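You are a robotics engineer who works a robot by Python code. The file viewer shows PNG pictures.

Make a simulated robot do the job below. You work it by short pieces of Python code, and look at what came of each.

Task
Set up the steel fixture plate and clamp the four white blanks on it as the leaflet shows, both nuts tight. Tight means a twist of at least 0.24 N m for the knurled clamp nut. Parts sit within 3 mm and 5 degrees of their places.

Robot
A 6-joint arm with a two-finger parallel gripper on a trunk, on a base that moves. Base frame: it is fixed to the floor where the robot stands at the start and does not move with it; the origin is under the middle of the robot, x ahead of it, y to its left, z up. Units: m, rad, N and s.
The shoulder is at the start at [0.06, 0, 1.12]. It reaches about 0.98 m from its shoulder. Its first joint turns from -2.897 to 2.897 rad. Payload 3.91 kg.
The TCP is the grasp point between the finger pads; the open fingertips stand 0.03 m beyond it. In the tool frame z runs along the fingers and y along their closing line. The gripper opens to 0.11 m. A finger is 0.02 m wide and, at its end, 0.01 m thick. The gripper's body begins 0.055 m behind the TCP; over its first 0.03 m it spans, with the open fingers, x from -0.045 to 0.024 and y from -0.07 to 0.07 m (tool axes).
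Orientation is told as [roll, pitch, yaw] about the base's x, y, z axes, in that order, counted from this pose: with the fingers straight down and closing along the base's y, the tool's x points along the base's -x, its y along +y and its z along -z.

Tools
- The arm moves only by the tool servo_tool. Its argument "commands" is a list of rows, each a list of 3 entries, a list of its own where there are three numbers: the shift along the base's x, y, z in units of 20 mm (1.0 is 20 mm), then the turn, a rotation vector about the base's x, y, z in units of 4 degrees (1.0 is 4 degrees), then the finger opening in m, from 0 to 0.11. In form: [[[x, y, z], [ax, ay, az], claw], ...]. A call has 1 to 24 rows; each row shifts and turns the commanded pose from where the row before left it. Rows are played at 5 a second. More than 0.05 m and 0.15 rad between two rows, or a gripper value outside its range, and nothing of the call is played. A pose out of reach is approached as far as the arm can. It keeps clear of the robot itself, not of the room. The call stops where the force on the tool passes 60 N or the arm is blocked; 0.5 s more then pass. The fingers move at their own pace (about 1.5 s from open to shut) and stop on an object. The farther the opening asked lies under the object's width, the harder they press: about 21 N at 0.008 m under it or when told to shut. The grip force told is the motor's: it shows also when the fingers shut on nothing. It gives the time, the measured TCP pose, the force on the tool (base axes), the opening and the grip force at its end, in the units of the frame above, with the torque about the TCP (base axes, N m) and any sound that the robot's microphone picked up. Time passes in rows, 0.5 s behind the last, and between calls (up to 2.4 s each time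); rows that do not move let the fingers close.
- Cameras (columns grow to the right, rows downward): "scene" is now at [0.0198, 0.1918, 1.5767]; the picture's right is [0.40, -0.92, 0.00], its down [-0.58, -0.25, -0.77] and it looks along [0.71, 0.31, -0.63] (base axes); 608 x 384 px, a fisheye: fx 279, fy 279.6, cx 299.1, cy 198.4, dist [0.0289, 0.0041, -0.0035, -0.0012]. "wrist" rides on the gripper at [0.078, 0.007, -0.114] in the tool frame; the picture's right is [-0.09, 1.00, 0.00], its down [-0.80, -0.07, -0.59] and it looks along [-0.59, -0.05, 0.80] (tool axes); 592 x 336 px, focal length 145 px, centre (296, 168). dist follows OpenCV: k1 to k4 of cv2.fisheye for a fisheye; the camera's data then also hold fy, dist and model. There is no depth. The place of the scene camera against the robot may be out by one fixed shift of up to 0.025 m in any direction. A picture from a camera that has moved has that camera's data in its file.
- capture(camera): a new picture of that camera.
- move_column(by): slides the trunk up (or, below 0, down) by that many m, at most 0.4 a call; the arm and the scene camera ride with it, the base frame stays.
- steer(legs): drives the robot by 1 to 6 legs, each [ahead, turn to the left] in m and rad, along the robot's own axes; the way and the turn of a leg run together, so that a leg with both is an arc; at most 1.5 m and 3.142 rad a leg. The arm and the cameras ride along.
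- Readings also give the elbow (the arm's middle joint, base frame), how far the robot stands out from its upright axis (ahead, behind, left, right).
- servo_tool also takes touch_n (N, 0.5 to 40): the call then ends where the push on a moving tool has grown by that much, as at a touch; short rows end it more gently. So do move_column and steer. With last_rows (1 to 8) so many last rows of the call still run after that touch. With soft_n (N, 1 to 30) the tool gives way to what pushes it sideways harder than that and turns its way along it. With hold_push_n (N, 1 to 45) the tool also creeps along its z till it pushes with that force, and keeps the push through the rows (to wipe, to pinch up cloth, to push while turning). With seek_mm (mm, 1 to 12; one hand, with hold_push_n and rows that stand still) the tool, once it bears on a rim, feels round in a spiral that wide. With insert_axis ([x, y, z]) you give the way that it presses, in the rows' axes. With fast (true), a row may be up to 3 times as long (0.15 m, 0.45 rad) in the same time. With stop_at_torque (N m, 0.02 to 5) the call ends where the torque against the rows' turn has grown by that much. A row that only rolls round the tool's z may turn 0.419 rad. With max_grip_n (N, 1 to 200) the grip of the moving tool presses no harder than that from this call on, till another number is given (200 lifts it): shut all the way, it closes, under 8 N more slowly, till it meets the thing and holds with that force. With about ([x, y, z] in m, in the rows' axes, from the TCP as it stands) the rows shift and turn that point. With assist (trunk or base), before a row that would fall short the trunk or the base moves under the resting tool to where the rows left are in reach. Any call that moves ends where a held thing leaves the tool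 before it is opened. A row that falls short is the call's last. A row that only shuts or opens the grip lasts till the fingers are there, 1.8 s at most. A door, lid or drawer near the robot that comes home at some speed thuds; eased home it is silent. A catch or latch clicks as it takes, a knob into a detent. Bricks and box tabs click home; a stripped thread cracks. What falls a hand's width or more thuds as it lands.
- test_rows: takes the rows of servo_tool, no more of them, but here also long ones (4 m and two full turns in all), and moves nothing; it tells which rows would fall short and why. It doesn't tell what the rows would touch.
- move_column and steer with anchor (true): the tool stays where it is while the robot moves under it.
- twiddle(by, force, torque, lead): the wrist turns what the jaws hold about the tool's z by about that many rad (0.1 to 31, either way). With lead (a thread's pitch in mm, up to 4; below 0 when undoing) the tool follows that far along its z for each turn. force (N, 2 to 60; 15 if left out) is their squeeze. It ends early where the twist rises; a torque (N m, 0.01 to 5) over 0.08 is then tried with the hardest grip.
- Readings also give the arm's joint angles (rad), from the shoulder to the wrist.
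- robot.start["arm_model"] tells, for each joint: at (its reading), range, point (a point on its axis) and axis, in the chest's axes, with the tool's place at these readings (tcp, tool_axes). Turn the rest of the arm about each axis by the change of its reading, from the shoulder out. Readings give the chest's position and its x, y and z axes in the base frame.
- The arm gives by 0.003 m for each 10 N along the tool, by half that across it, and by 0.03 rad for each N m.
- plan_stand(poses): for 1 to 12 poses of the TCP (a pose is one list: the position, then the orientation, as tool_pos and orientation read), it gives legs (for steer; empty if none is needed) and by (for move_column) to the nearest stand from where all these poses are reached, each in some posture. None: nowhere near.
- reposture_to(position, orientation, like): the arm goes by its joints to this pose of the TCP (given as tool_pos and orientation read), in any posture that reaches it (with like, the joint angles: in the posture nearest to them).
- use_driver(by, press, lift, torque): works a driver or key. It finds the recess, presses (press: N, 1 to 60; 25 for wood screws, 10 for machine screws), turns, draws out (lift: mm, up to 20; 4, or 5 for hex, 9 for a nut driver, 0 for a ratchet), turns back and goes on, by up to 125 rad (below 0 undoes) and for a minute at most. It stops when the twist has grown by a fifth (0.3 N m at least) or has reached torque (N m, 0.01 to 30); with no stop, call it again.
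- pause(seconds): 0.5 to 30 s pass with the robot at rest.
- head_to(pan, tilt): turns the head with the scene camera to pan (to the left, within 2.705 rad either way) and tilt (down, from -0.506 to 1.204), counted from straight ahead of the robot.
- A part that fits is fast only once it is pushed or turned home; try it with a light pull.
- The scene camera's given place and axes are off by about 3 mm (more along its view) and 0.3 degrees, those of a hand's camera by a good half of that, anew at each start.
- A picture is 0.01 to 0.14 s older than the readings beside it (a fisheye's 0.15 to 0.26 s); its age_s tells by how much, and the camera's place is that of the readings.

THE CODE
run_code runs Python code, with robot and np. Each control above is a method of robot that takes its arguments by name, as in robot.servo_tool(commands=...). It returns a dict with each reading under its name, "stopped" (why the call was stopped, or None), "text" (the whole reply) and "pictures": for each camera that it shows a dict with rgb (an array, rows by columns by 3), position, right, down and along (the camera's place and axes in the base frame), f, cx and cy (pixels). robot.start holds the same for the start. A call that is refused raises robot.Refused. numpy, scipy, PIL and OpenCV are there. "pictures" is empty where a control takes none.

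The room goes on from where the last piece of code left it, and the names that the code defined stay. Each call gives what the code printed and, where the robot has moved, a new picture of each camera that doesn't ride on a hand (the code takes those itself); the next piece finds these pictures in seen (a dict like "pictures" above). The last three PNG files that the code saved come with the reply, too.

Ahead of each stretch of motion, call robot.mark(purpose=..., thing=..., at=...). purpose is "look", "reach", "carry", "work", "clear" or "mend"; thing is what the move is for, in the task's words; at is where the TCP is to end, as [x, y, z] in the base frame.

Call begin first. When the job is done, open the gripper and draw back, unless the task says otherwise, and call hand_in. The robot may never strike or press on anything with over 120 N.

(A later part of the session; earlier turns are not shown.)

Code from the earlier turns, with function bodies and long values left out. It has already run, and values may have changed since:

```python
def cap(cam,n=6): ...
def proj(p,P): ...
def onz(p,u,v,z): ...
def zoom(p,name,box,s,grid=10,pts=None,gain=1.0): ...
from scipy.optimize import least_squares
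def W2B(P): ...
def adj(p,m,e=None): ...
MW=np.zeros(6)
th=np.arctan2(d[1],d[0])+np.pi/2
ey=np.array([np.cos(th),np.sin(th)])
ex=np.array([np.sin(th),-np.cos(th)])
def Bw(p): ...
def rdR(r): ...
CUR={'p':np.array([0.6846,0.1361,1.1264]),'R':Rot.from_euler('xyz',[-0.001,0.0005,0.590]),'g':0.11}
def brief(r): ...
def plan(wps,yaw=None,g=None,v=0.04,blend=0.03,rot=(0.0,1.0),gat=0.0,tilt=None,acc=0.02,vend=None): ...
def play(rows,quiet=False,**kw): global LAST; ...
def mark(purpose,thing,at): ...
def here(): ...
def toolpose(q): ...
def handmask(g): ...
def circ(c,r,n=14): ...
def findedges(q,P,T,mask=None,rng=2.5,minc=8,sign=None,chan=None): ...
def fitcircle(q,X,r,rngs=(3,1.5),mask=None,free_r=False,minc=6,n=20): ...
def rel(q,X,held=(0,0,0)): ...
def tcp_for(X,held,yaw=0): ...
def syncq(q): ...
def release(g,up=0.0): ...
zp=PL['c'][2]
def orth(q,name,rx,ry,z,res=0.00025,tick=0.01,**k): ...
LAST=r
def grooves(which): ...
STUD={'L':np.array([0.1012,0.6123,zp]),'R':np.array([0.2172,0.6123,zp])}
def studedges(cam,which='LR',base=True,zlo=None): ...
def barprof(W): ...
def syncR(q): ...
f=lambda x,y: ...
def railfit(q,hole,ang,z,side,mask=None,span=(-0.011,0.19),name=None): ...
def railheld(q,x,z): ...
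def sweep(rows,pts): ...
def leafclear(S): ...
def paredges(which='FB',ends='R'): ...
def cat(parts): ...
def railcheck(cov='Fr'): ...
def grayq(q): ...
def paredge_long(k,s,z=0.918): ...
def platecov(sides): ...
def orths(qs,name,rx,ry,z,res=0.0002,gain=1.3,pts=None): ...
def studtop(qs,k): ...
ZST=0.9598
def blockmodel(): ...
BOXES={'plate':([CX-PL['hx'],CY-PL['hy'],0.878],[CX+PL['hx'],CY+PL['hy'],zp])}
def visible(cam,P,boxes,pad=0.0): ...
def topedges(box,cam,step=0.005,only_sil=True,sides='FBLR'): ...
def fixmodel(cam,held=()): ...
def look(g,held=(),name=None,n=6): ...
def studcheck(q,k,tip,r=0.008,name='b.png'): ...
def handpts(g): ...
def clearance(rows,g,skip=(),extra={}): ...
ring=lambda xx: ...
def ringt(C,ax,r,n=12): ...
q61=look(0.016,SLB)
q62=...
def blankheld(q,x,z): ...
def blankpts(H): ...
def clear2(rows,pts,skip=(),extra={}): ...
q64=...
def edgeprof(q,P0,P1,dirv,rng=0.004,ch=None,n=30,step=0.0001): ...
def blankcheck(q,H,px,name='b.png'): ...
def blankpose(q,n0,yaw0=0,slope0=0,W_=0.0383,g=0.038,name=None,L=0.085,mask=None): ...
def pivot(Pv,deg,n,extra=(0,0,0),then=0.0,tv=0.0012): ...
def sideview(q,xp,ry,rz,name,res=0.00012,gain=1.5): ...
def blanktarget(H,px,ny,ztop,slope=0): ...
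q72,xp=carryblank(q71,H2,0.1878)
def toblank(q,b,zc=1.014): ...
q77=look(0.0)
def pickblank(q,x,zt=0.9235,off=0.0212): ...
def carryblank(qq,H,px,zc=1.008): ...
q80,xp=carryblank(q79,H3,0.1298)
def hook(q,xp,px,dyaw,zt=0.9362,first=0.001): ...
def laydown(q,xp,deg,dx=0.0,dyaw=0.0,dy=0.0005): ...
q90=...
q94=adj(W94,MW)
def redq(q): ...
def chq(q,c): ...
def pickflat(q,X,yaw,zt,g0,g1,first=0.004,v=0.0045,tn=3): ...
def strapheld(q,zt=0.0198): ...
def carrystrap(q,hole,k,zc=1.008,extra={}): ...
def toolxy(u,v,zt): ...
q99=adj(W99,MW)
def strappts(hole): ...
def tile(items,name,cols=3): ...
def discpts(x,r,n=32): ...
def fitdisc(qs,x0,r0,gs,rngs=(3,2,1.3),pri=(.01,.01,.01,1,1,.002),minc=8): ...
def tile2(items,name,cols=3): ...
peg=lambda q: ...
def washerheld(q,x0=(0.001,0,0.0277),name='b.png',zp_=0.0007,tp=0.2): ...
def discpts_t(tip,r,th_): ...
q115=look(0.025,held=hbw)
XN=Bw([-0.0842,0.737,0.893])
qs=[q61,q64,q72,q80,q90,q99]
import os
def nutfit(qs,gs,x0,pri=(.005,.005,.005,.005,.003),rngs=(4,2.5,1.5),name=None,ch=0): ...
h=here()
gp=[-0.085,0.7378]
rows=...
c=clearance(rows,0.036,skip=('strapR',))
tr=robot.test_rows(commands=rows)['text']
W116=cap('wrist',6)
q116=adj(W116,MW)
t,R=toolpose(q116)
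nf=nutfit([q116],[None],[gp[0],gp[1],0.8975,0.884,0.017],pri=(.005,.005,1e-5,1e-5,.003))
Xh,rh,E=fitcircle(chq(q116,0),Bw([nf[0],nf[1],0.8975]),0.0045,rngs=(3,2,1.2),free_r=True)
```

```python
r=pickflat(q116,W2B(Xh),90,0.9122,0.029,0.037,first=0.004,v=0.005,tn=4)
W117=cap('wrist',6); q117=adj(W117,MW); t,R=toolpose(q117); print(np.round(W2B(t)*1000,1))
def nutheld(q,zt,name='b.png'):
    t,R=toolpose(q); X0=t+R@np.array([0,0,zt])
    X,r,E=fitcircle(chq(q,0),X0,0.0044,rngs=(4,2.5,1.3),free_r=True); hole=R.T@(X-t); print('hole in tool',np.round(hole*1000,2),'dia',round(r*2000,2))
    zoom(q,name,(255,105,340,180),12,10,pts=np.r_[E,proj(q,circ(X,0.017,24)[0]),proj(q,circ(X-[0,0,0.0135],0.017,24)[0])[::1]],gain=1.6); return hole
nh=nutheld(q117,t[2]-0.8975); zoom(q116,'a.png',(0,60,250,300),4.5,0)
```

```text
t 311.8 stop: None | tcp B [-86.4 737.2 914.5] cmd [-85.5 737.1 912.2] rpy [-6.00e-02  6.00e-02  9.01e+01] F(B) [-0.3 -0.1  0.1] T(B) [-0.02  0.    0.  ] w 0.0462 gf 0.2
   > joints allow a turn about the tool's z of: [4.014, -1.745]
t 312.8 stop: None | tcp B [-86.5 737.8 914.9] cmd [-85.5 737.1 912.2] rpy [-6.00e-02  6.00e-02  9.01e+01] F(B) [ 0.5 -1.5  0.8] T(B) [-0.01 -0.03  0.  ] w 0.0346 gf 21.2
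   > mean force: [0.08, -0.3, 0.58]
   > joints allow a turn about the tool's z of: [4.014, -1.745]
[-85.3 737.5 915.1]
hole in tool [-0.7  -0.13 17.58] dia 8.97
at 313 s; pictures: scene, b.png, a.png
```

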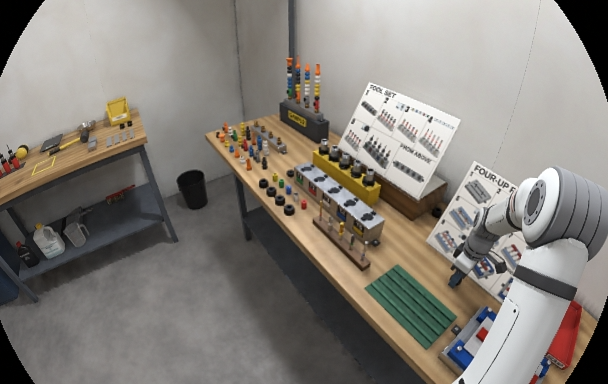

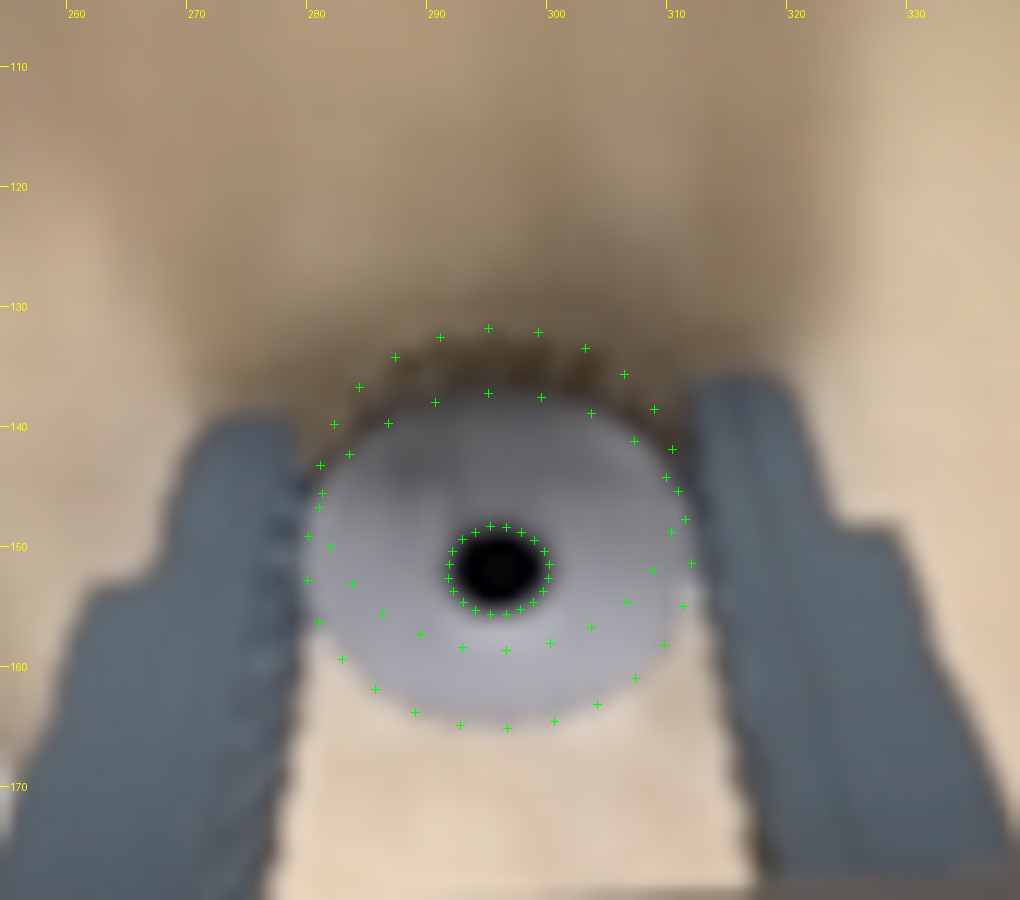

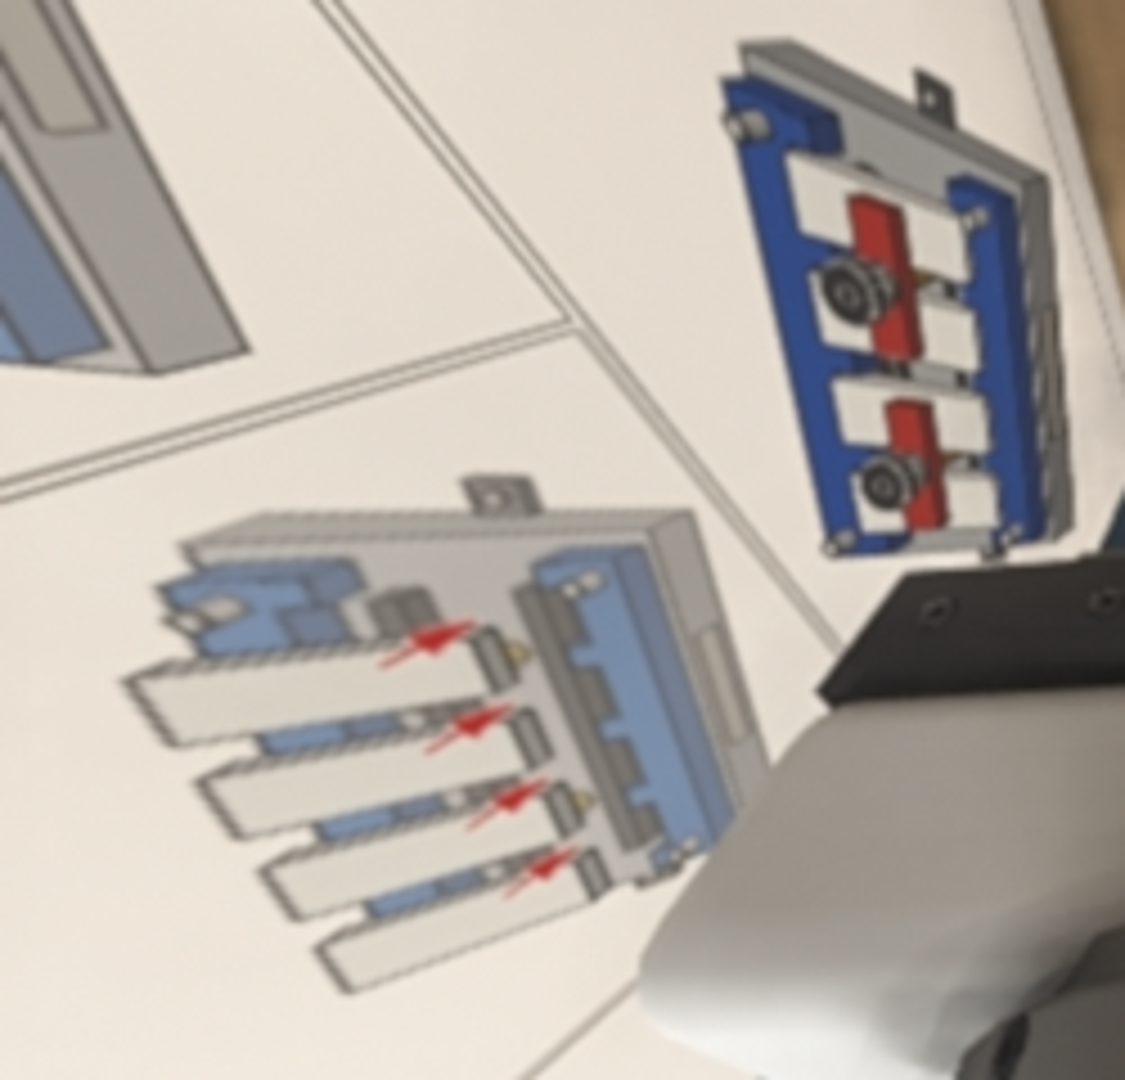

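```python
ntip=nh+[0,0,0.0195]
T=tcp_for(Bw(STUD['R']+[0,0,ZST-zp+0.005]),ntip,90); syncq(q117); syncR(q117); h=here()
rows=plan([[h[0],h[1],0.985],[0.05,0.69,1.02],[T[0],T[1],1.024],T],yaw=90,v=0.03,blend=0.035,acc=0.010)
c=min(clearance(rows,0.035),clear2(rows,discpts_t(ntip,0.0175,0.0195))); print(len(rows),np.round(T*1000,1)); assert c>0.003
mark('carry','knurled clamp nut',[T[0],T[1],T[2]-0.006]); r=play(rows); assert not r['stopped']
hbn=[(np.array([-0.019,-0.018,0.016]),np.array([0.018,0.018,0.038]))]
q118=look(0.035,held=hbn,name='a.png'); nh2=nutheld(q118,nh[2])
print('shift needed',np.round(rel(q118,Bw(STUD['R']+[0,0,ZST-zp]),ntip)*1000,2))
```

```text
{'studR': 18.7, 'washR': 25.3, 'strapR': 28.3, 'studL': 35.9, 'blank4': 40.2} lowest 887.7 leaflet 27
held {'studR': 5.0, 'washR': 16.8, 'strapR': 20.1, 'blank4': 32.1, 'blank3': 32.1}
17 [ 217.9  612.1 1001.9]
t 316.6 stop: None | tcp B [ 220.   611.9 1002.1] cmd [ 217.9  612.1 1001.9] rpy [-6.00e-02  6.00e-02  9.01e+01] F(B) [-0.1 -0.1 -1. ] T(B) [-0.02  0.05  0.  ] w 0.0346 gf 20.2
   > joints allow a turn about the tool's z of: [4.712, -1.047]
edges 97 rms px 0.11 corr [ 0.2 -1.6  0.2 -0.2  0.   0.3  0. ] tool [ 221.8  611.6 1001.7] [-6.000e-02  5.000e-02  9.017e+01]
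hole in tool [-0.99 -0.15 17.58] dia 9.07
shift needed [-3.95  0.42 -4.81]
at 317 s; pictures: scene, a.png, b.png
```

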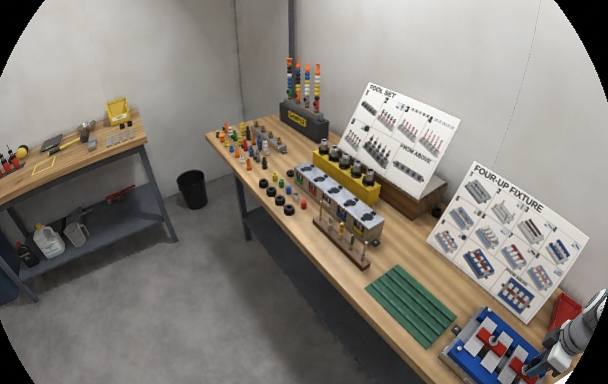

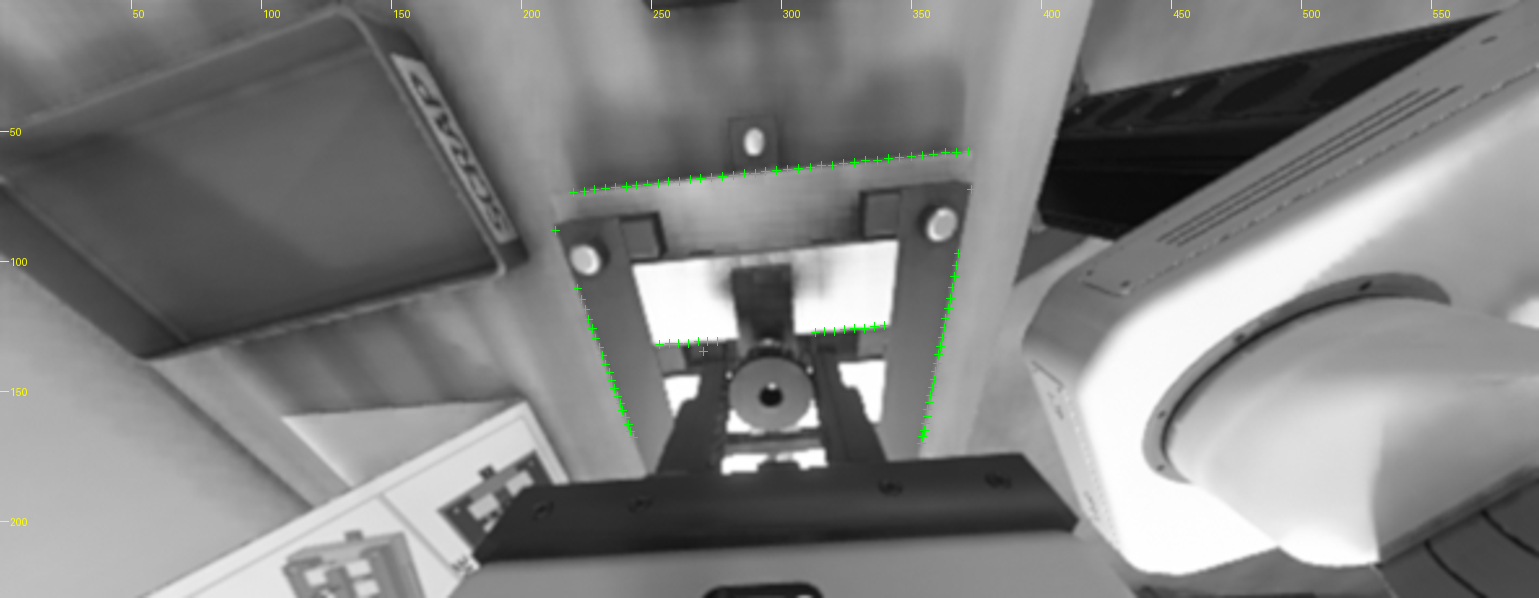

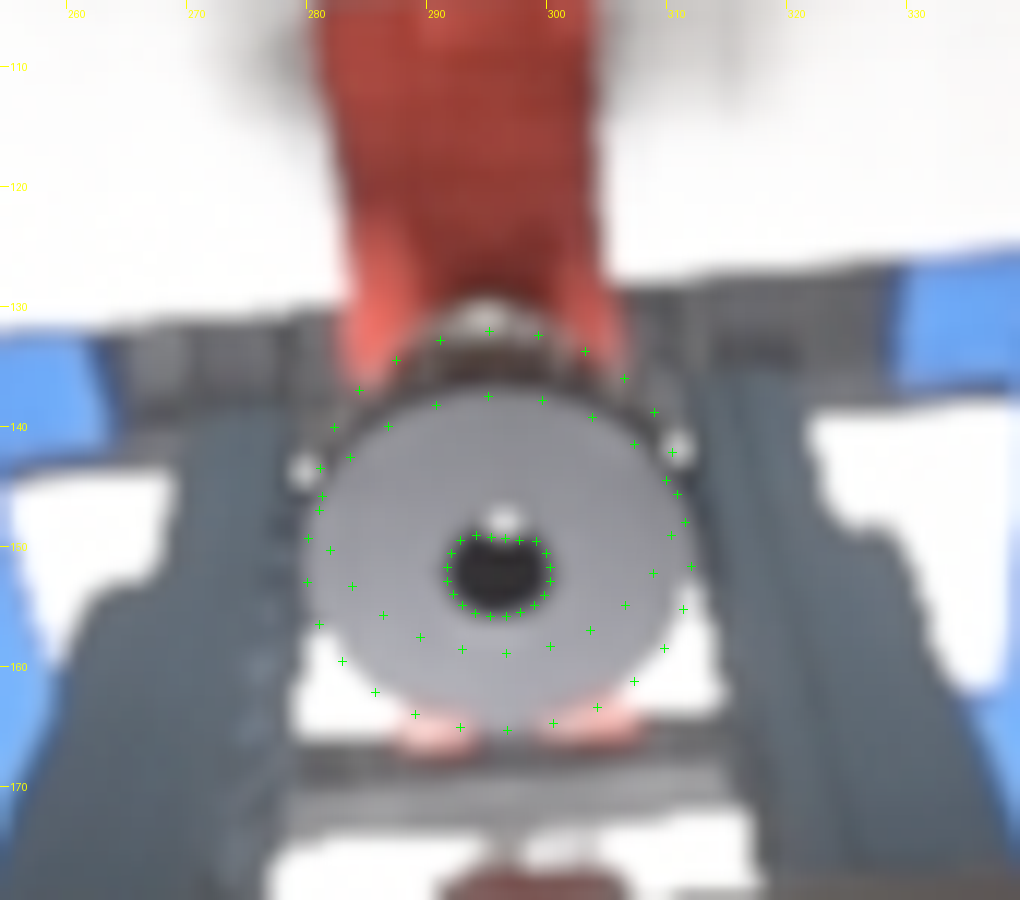

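```python
obs=[]
for q in (q61,q64,q72,q80):
    X,r_,E=fitcircle(chq(q,0),Bw([-0.0855,0.738,0.8965]),0.0044,rngs=(2.5,1.5,1.2)); obs.append((q,proj(q,X)))
for z in (0.893,0.895,0.897,0.899):
    print(z,[np.round(W2B(onz(q,*uv,z))[:2]*1000,1).tolist() for q,uv in obs],'above',np.round(W2B(onz(q116,*proj(q116,Xh),z))[:2]*1000,1),np.round(W2B(onz(q117,295.9,152.0,z))[:2]*1000,1))
Xw,rw,E=fitcircle(chq(q118,2),Bw([0.2172,0.6122,0.9477]),0.013,rngs=(1.5,1.2))
print([np.round(toolxy(296.3,v,z)[0]*1000,2) for v,z in ((149.0,0.036),(155.7,0.017),(148.2,0.017))])
```

```text
0.893 [[-93.0, 743.5], [-92.5, 743.5], [-92.6, 745.2], [-90.5, 744.9]] above [-87.7 737.3] [-88.4 738.1]
0.895 [[-89.4, 741.0], [-88.9, 741.0], [-89.7, 742.7], [-88.1, 742.4]] above [-86.7 737.2] [-87.2 738. ]
0.897 [[-85.8, 738.5], [-85.4, 738.6], [-86.7, 740.1], [-85.8, 739.8]] above [-85.7 737.2] [-86.1 737.9]
0.899 [[-82.2, 736.1], [-81.9, 736.2], [-83.8, 737.5], [-83.5, 737.2]] above [-84.8 737.1] [-84.9 737.8]
[np.float64(-7.15), np.float64(-4.77), np.float64(4.31)]
at 317 s; pictures: none, as the robot has not moved
```

```python
syncq(q118); syncR(q118); h=here()
rows=[[[float(a) for a in Bw([-0.0040,0.0006,-0.001])/0.02],[0,0,0],0.0]]+[[[0,0,-0.002/0.02],[0,0,0],0.0]]*7
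r=play(rows,touch_n=4)
q119=look(0.035,held=hbn); nh2=nutheld(q119,nh[2])
ntip=np.array([-0.0004,-0.0001,0.0365])
print('shift needed',np.round(rel(q119,Bw(STUD['R']+[0,0,ZST-zp]),ntip)*1000,2))
```

```text
t 318.4 stop: stopped in row 6: the force on the tool changed by as much as was asked; the commanded pose now lies on the row's line, as far along as the tool got | tcp B [215.1 613.  993.8] cmd [215.1 613.  993.8] rpy [6.00e-02 6.00e-02 9.01e+01] F(B) [ 1.7 -0.6 -1.5] T(B) [-0.    0.01 -0.02] w 0.0343 gf 21.2
   > joints allow a turn about the tool's z of: [4.712, -1.222]
   > stopped in row 6: the force on the tool changed by as much as was asked; the commanded pose now lies on the row's line, as far along as the tool got
edges 93 rms px 0.12 corr [ 2.   0.4 -0.9 -0.1 -0.3  0.7 -0. ] tool [217.2 612.3 992.7] [-7.000e-02  6.000e-02  9.013e+01]
hole in tool [-0.09 -0.13 17.58] dia 9.18
shift needed [ 0.34 -0.23  3.62]
at 318 s; pictures: scene, b.png
```

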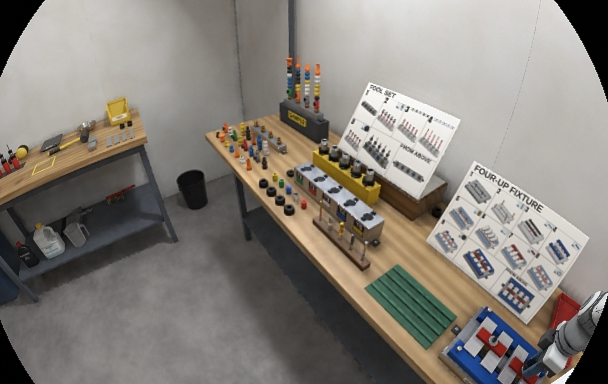

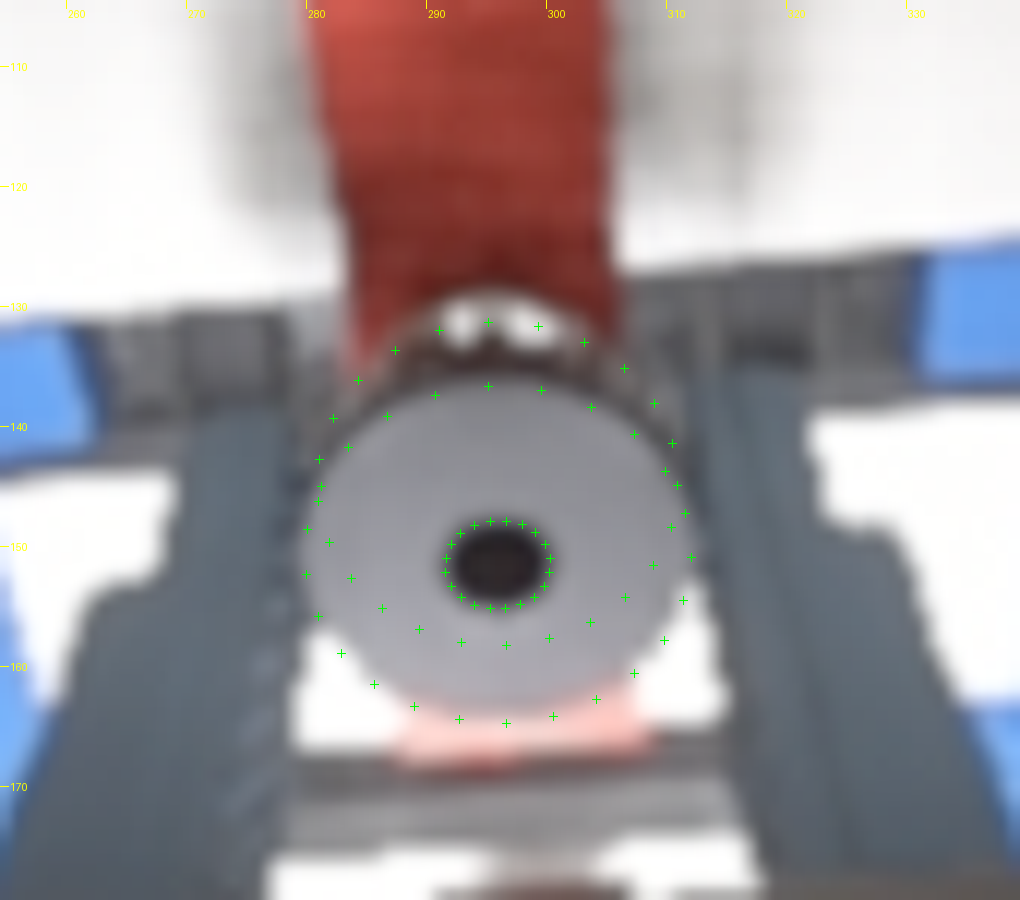

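```python
h=W2B(LAST['tool_pos'])
mark('work','knurled clamp nut',[0.2172,0.6122,0.985])
zt=rdR(LAST).apply([0,0,-1.0])
rows=[[[0,0,0],[float(a) for a in zt*0.38/np.radians(4)],0.0]]*11
r=play(rows,hold_push_n=4,stop_at_torque=0.15)
q120=look(0.035,held=hbn,name='a.png'); nh2=nutheld(q120,nh[2])
print('shift needed',np.round(rel(q120,Bw(STUD['R']+[0,0,ZST-zp]),ntip)*1000,2))
```

```text
t 321.3 stop: None | tcp B [215.1 612.5 992.3] cmd [215.1 612.5 992.3] rpy [ 0.0000e+00  6.0000e-02 -1.4917e+02] F(B) [4.8 0.7 2. ] T(B) [-0.03  0.01  0.04] w 0.0343 gf 21.2
   > joints allow a turn about the tool's z of: [0.524, -5.411]
edges 186 rms px 0.15 corr [ 0.4 -1.7 -0.2 -0.2 -0.6  0.4 -0. ] tool [217.3 612.  991.7] [-9.000e-02 -2.000e-02 -1.493e+02]
hole in tool [-0.1  -0.2  17.58] dia 9.34
shift needed [-0.2   0.61  4.6 ]
at 321 s; pictures: scene, a.png, b.png
```

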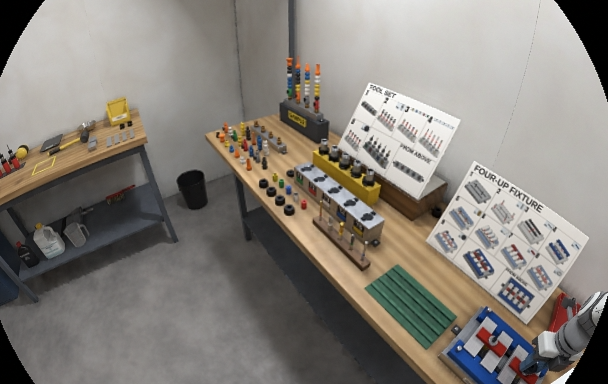

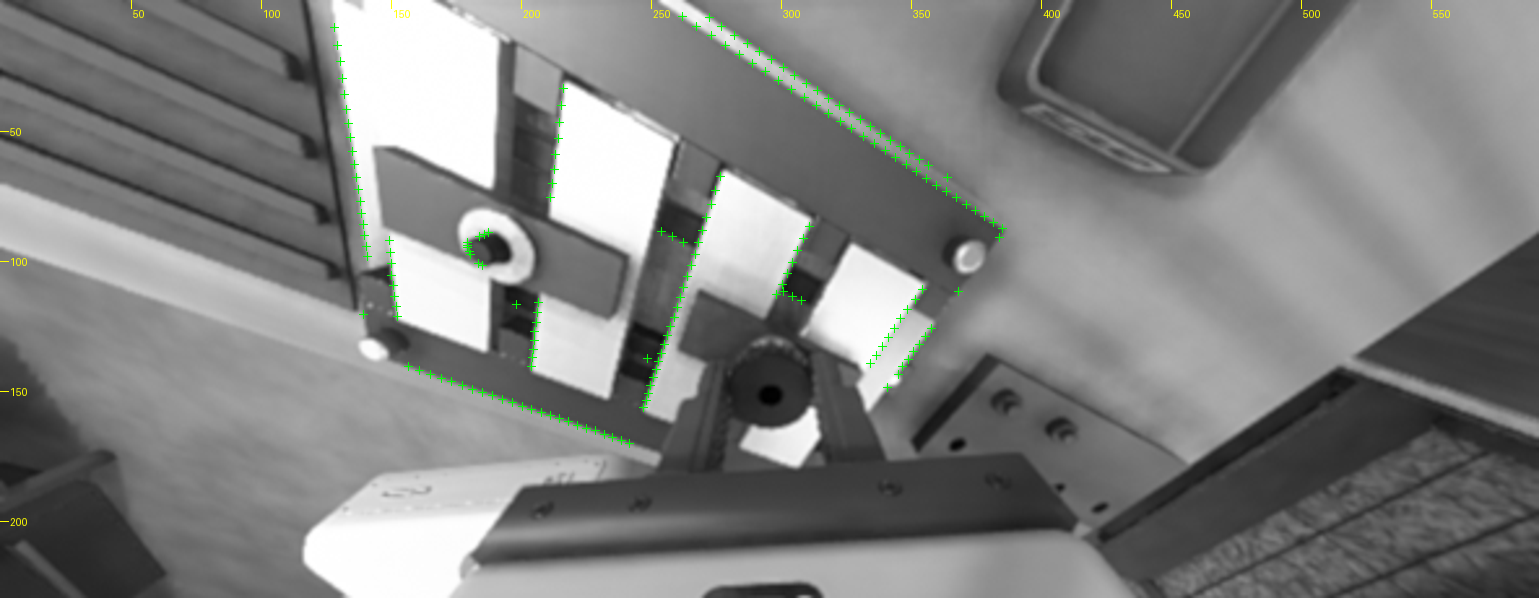

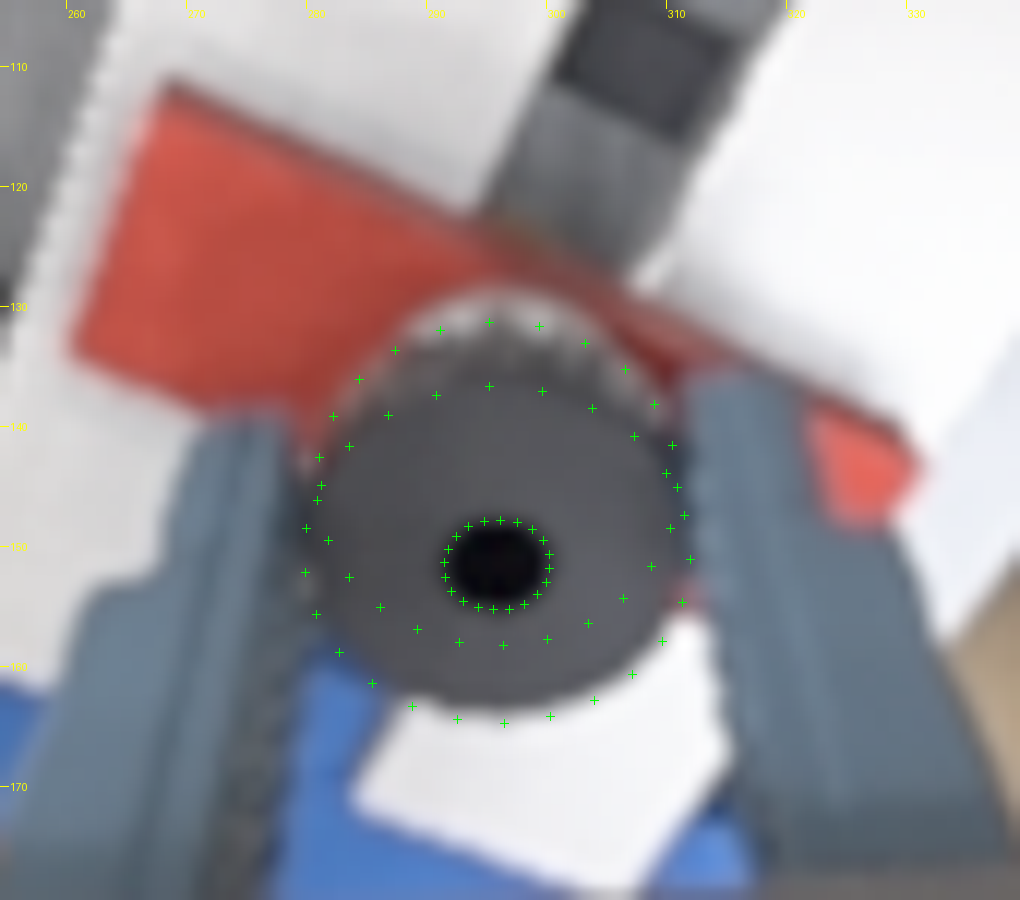

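```python
r=play([[[float(a) for a in Bw([0.0008,0.0001,0.0004])/0.02],[0,0,0],0.0]])
r=robot.twiddle(by=31,force=15,torque=0.35,lead=1.4); LAST=r; print(r['text'])
CUR['p']=np.array(r['tool_pos']); CUR['R']=rdR(r); CUR['g']=r['gripper_width']; brief(r)
q121=look(0.043,held=hbn,name='a.png'); zoom(q121,'b.png',(255,105,340,180),12,10,gain=1.6)
```

```text
t 321.5 stop: None | tcp B [215.1 612.5 992.3] cmd [215.9 612.6 992.7] rpy [-6.0000e-02  6.0000e-02 -1.4917e+02] F(B) [ 2.7 -2.4  2.6] T(B) [-0.04  0.01  0.07] w 0.0343 gf 21.1
   > joints allow a turn about the tool's z of: [0.524, -5.236]
t: 380.0
tool_pos: [0.633, 0.1436, 0.988]
orientation: [0.002, 0.008, -2.224]
force: [-0.5, 0.3, 0.3]
mean force: [0.16, -0.06, 0.21]
wrist_torque: [0.0, -0.01, -0.01]
gripper_width: 0.0537
grip_force: 0.0
joint angles: [0.798, 0.12, 0.0, 2.29, 0.005, 0.724, 2.545]
elbow: [0.3721, 0.0536, 1.4427]
trunk travel left (down, up): [-0.475, 0.135]
robot x, y, heading: [0.265, -0.0241, 1.125]
stands out: [0.414, 0.26, 0.273, 0.319]
chest position: [0.2638, -0.0272, 1.0504]
chest axes: [[0.4324, 0.9017, 0.0], [-0.9017, 0.4324, 0.0], [0.0, 0.0, 1.0]]
head pan, tilt: [0.41, 0.684]
fingers rolled: 15.882
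strokes: 6
t 380.0 stop: None | tcp B [214.9 612.5 988. ] cmd [214.9 612.5 988. ] rpy [ 1.1000e-01  4.6000e-01 -1.5954e+02] F(B) [-0.5 -0.3  0.3] T(B) [ 0.01 -0.01 -0.01] w 0.0537 gf 0.0
   > mean force: [0.16, -0.06, 0.21]
   > fingers rolled: 15.882
   > strokes: 6
edges 181 rms px 0.16 corr [-1.7 -0.4 -0.7  0.  -0.4  0.8 -0. ] tool [217.2 612.  988.1] [ 1.0000e-01  4.0000e-01 -1.5956e+02]
at 380 s; pictures: scene, a.png, b.png
```

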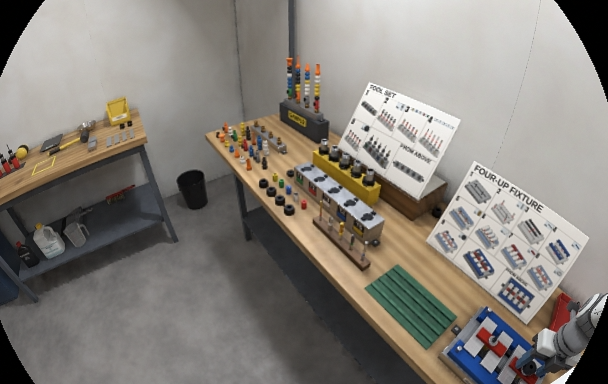

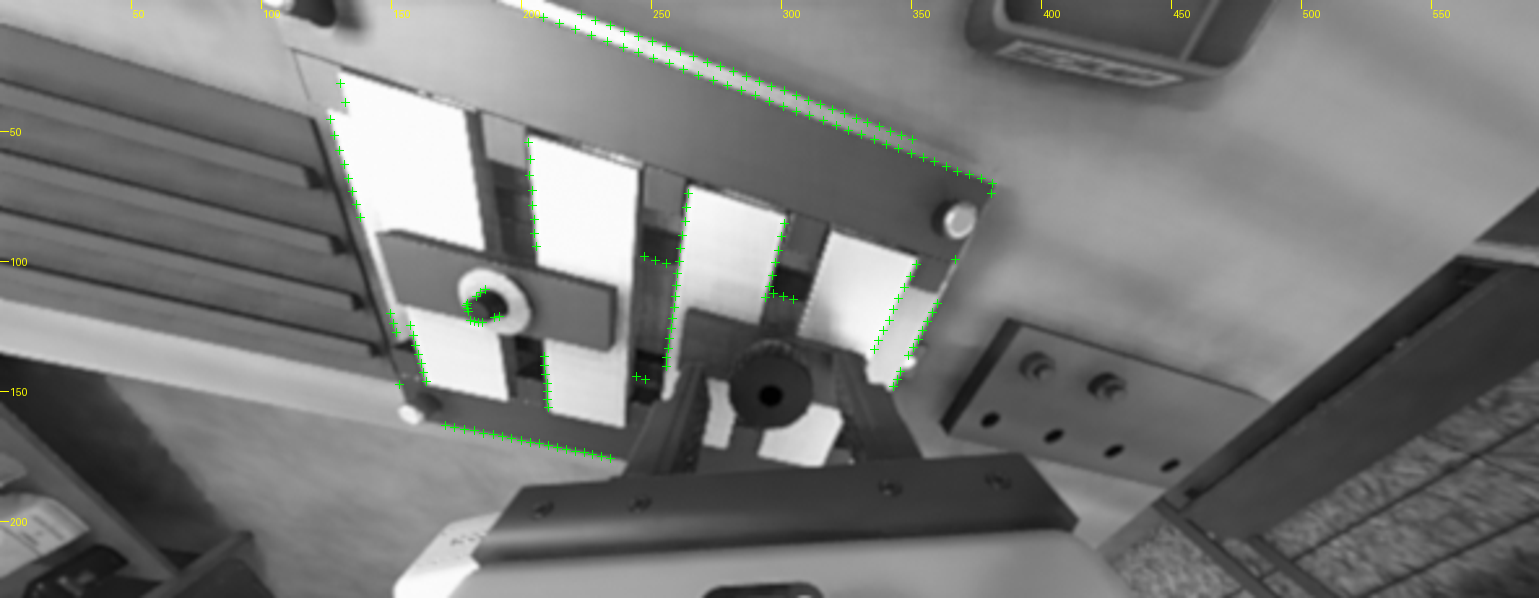

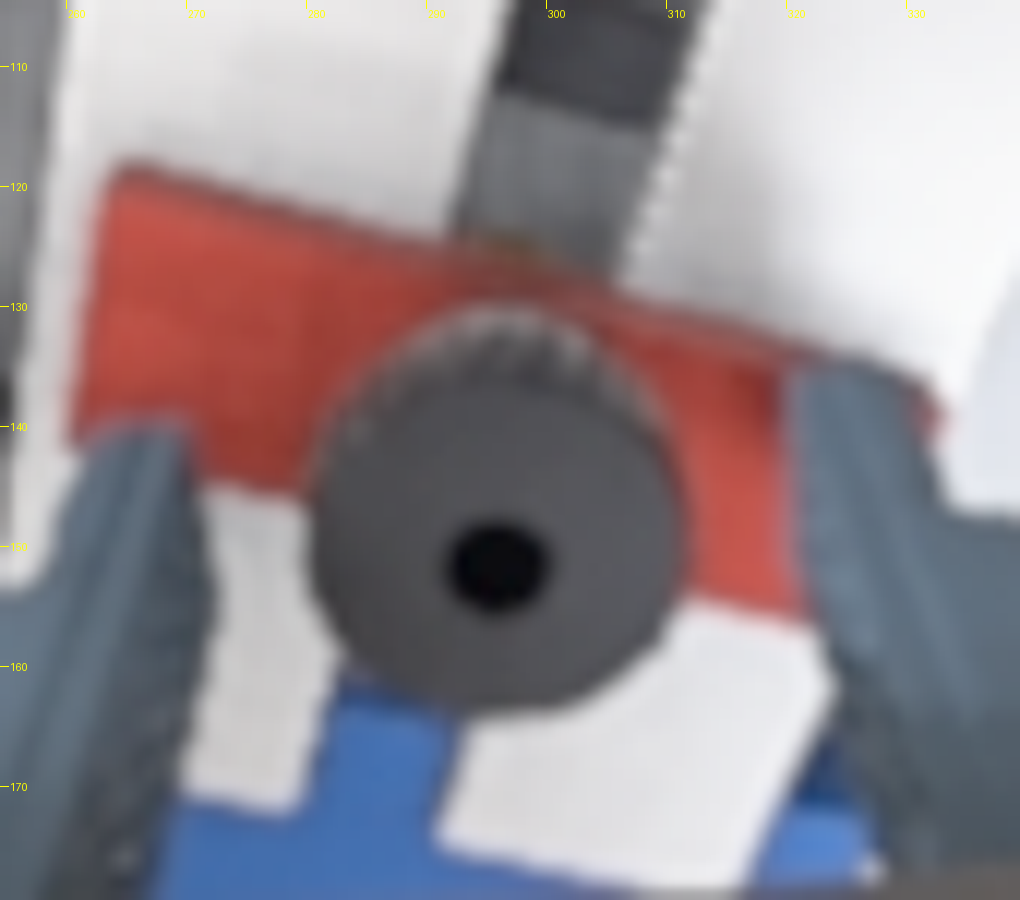

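```python
def nuttop(q,k):
    S_=STUD[k]; best=None
    for z in np.arange(0.962,0.979,0.002):
        X,r_,E=fitcircle(chq(q,0),Bw([S_[0],S_[1],z]),0.0045,rngs=(1.5,)) if False else (None,None,None)
    t,R=toolpose(q); X,r_,E=fitcircle(chq(q,0),t+R@np.array([0,0,0.0175]),0.0045,rngs=(4,2.5,1.3),free_r=True); uv=proj(q,X)
    zs=np.arange(0.955,0.985,0.0001); d=[np.linalg.norm(W2B(onz(q,*uv,z))[:2]-S_[:2]) for z in zs]; i=int(np.argmin(d))
    print('nut top z',round(zs[i]*1000,1),'miss',round(d[i]*1000,2)); return zs[i]
for q in (q119,q120,q121): nuttop(q,'R')
def twid(**k):
    global LAST
    r=robot.twiddle(**k); LAST=r; CUR['p']=np.array(r['tool_pos']); CUR['R']=rdR(r); CUR['g']=r['gripper_width']; brief(r); return r
r=twid(by=31,force=15,torque=0.35,lead=1.3)
q122=look(0.05,held=hbn,name='a.png'); zoom(q122,'b.png',(255,105,340,180),12,10,gain=1.6); nuttop(q122,'R')
```

```text
nut top z 975.2 miss 0.24
nut top z 974.7 miss 0.18
nut top z 971.2 miss 0.15
t 414.9 stop: the twist at the wrist rose to the torque asked for | tcp B [214.4 612.6 985.9] cmd [214.4 612.6 985.9] rpy [-6.0000e-02  5.2000e-01 -1.3061e+02] F(B) [ 0.4  0.2 -0.3] T(B) [-0.01 -0.    0.01] w 0.0535 gf 0.1
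   > mean force: [0.18, 0.11, 0.01]
   > fingers rolled: 5.69
   > strokes: 4
   > stopped: the twist at the wrist rose to the torque asked for
edges 121 rms px 0.17 corr [-0.1  0.2 -1.2  0.2 -0.3  0.6 -0. ] tool [216.4 612.3 985.9] [ 4.0000e-02  3.2000e-01 -1.3071e+02]
nut top z 968.7 miss 0.58
at 415 s; pictures: scene, a.png, b.png
```

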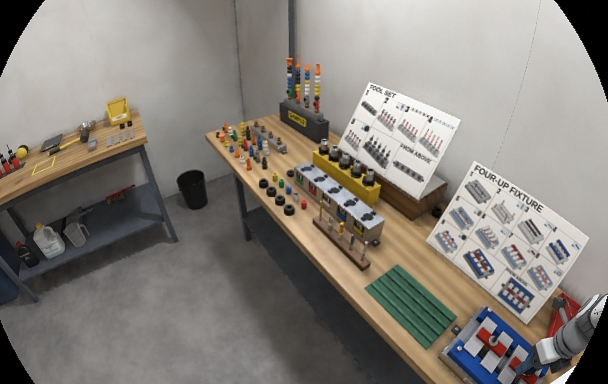

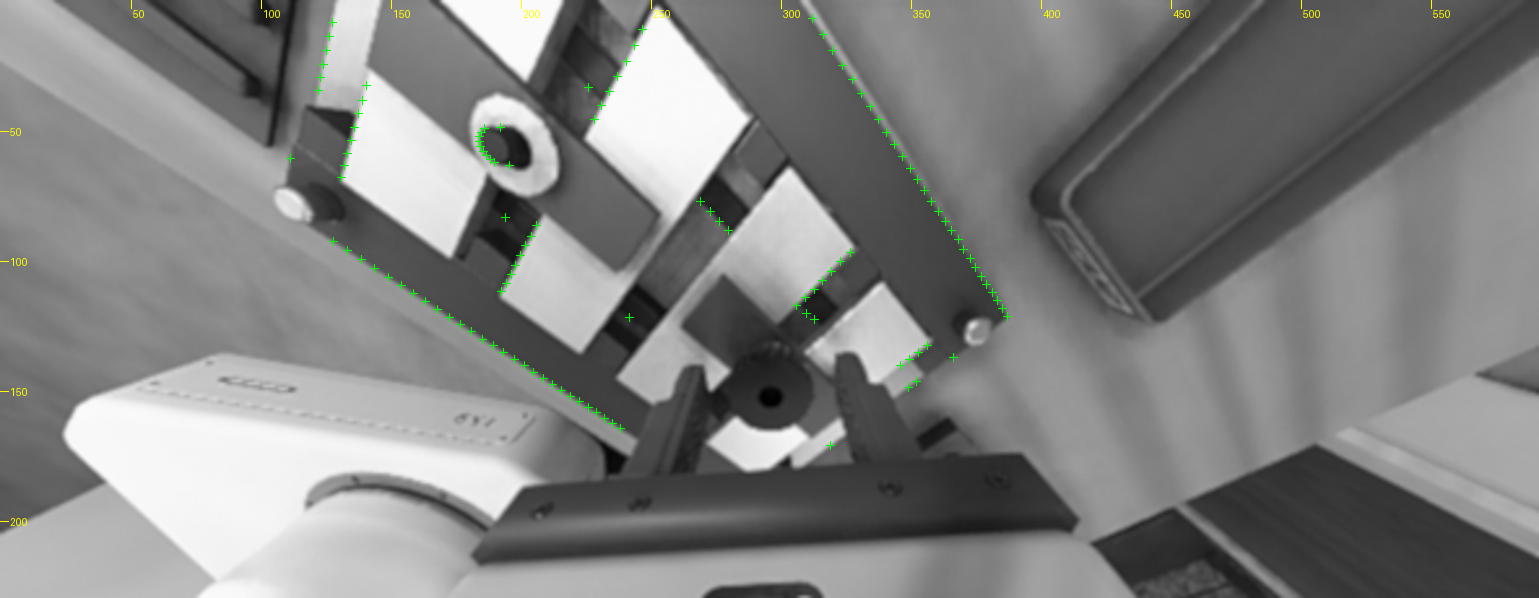

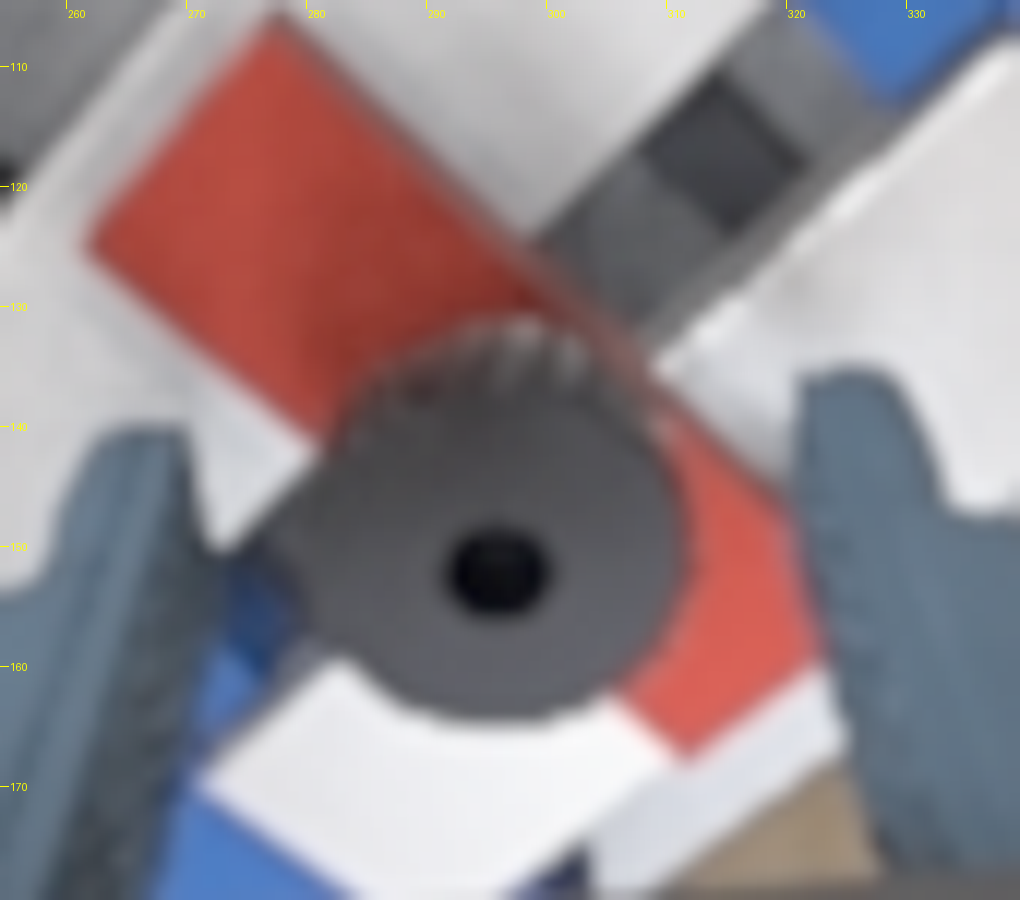

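```python
for q in (q121,q122):
    orth(q,'a.png' if q is q121 else 'b.png',(0.02,0.30),(0.52,0.72),0.9447,res=0.00025,gain=1.2,pts=[Bw([STUD[k][0]+a,STUD[k][1]+b,0.9447]) for k in 'LR' for a in (-0.044,0.044) for b in (-0.014,0.014)])
print(LAST['text'])
```

```text
Traceback (most recent call last):
  File "code166", line 2, in <module>
    orth(q,'a.png' if q is q121 else 'b.png',(0.02,0.30),(0.52,0.72),0.9447,res=0.00025,gain=1.2,pts=[Bw([STUD[k][0]+a,STUD[k][1]+b,0.9447]) for k in 'LR' for a in (-0.044,0.044) for b in (-0.014,0.014)])
    ~~~~^^^^^^^^^^^^^^^^^^^^^^^^^^^^^^^^^^^^^^^^^^^^^^^^^^^^^^^^^^^^^^^^^^^^^^^^^^^^^^^^^^^^^^^^^^^^^^^^^^^^^^^^^^^^^^^^^^^^^^^^^^^^^^^^^^^^^^^^^^^^^^^^^^^^^^^^^^^^^^^^^^^^^^^^^^^^^^^^^^^^^^^^^^^^^^^^^^^^
  File "code34", line 3, in orth
    def orth(q,name,rx,ry,z,res=0.00025,tick=0.01,**k): return ortho(q,name,(0,0),ex,ey,rx,ry,z,res=res,tick=tick,**k)
                                                               ~~~~~^^^^^^^^^^^^^^^^^^^^^^^^^^^^^^^^^^^^^^^^^^^^^^^^^^
  File "code4", line 25, in ortho
    for u,v in pts:
        ^^^
ValueError: too many values to unpack (expected 2)
at 415 s; pictures: none, as the robot has not moved
```

```python
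pts=[(STUD[k][0]+a,STUD[k][1]+b) for k in 'LR' for a in (-0.044,0.044) for b in (-0.014,0.014)]
orth(q121,'a.png',(0.02,0.30),(0.52,0.72),0.9447,res=0.00025,gain=1.2,pts=pts)
orth(q122,'b.png',(0.02,0.30),(0.52,0.72),0.9447,res=0.00025,gain=1.2,pts=pts)
print(LAST['text']); print(robot.start['text'][:1500])
```

```text
t: 414.9
tool_pos: [0.6328, 0.1441, 0.9859]
orientation: [-0.001, 0.009, -1.719]
force: [0.4, -0.2, -0.3]
mean force: [0.18, 0.11, 0.01]
wrist_torque: [-0.01, 0.01, 0.01]
gripper_width: 0.0535
grip_force: 0.1
joint angles: [0.799, 0.127, 0.0, 2.288, 0.012, 0.723, 2.035]
elbow: [0.3734, 0.0563, 1.4432]
trunk travel left (down, up): [-0.475, 0.135]
robot x, y, heading: [0.265, -0.0241, 1.125]
stands out: [0.414, 0.26, 0.273, 0.32]
chest position: [0.2638, -0.0272, 1.0504]
chest axes: [[0.4324, 0.9017, 0.0], [-0.9017, 0.4324, 0.0], [0.0, 0.0, 1.0]]
head pan, tilt: [0.41, 0.684]
fingers rolled: 5.69
strokes: 4
stopped: the twist at the wrist rose to the torque asked for
t: 0.0
tool_pos: [0.4882, -0.0989, 1.1952]
orientation: [0.001, 0.001, 0.002]
force: [1.1, -0.1, 0.4]
wrist_torque: [0.02, 0.01, -0.02]
gripper_width: 0.11
grip_force: 0.0
joint angles: [0.23, 0.119, 0.0, 1.862, 0.0, 1.161, -0.23]
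elbow: [0.1427, -0.0206, 1.5166]
trunk travel left (down, up): [-0.545, 0.065]
robot x, y, heading: [-0.0014, -0.0012, -0.002]
stands out: [0.536, 0.26, 0.273, 0.263]
chest position: [-0.0004, -0.0005, 1.1197]
chest axes: [[1.0, 0.0, -0.0001], [0.0, 1.0, 0.0], [0.0001, 0.0, 1.0]]
head pan, tilt: [0.41, 0.684]
at 415 s; pictures: a.png, b.png
```

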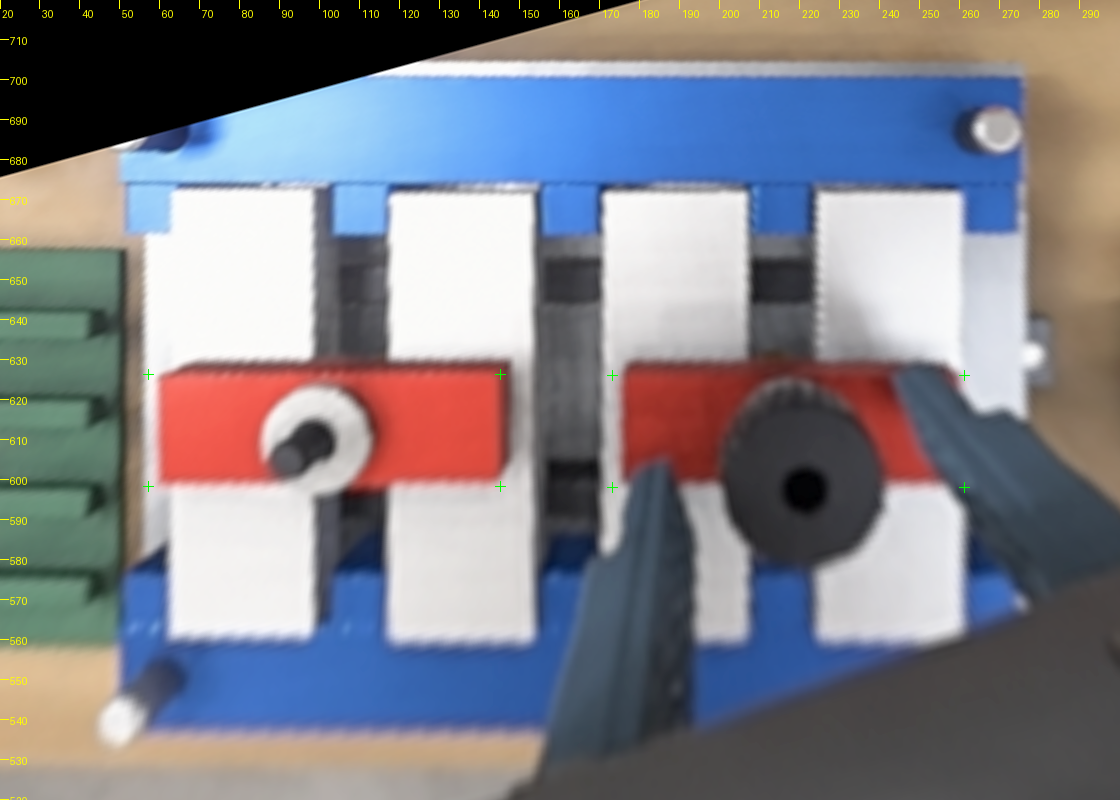

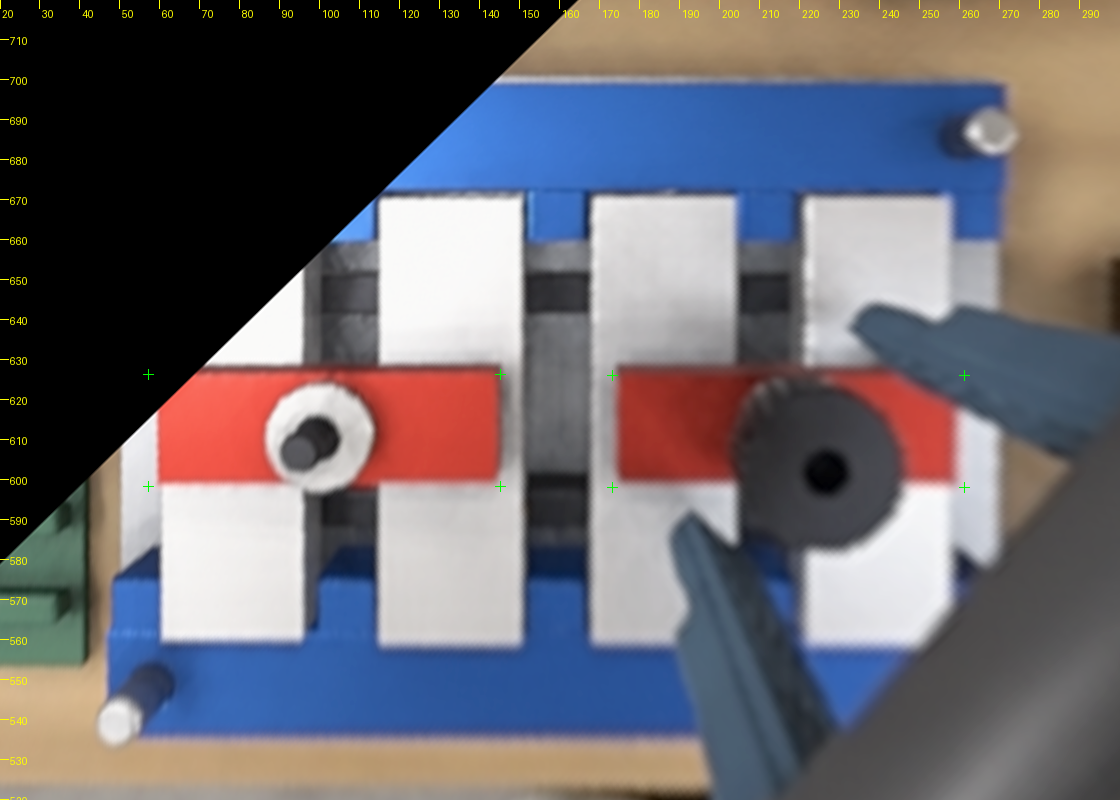

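```python
zoom(q77,'a.png',(100,0,400,70),4,20,gain=1.6)
zoom(q62,'b.png',(100,0,400,70),4,20,gain=1.6)
S122=cap('scene',8); zoom(S122,'c.png',(160,100,460,384),4,20,gain=2.2)
print(np.round(W2B(q77['position']),3),np.round(W2B(q62['position']),3))
P=lambda b,yaw: [float(a) for a in Bw(b)]+[0,0,float(th+np.radians(yaw))]
print(robot.plan_stand(poses=[P([-0.804,0.634,0.913],0),P([-0.804,0.634,1.03],0),P([0.101,0.612,0.985],0)]))
```

```text
[-0.106  0.483  1.128] [-0.047  0.476  1.06 ]
{'stopped': None, 'text': 'legs: [[0.0, 1.107], [0.5031, 0.0], [0.0, -1.107]]\nby: 0.1', 'legs': [[0.0, 1.107], [0.5031, 0.0], [0.0, -1.107]], 'by': 0.1, 'pictures': {}}
at 415 s; pictures: scene, a.png, b.png, c.png
```

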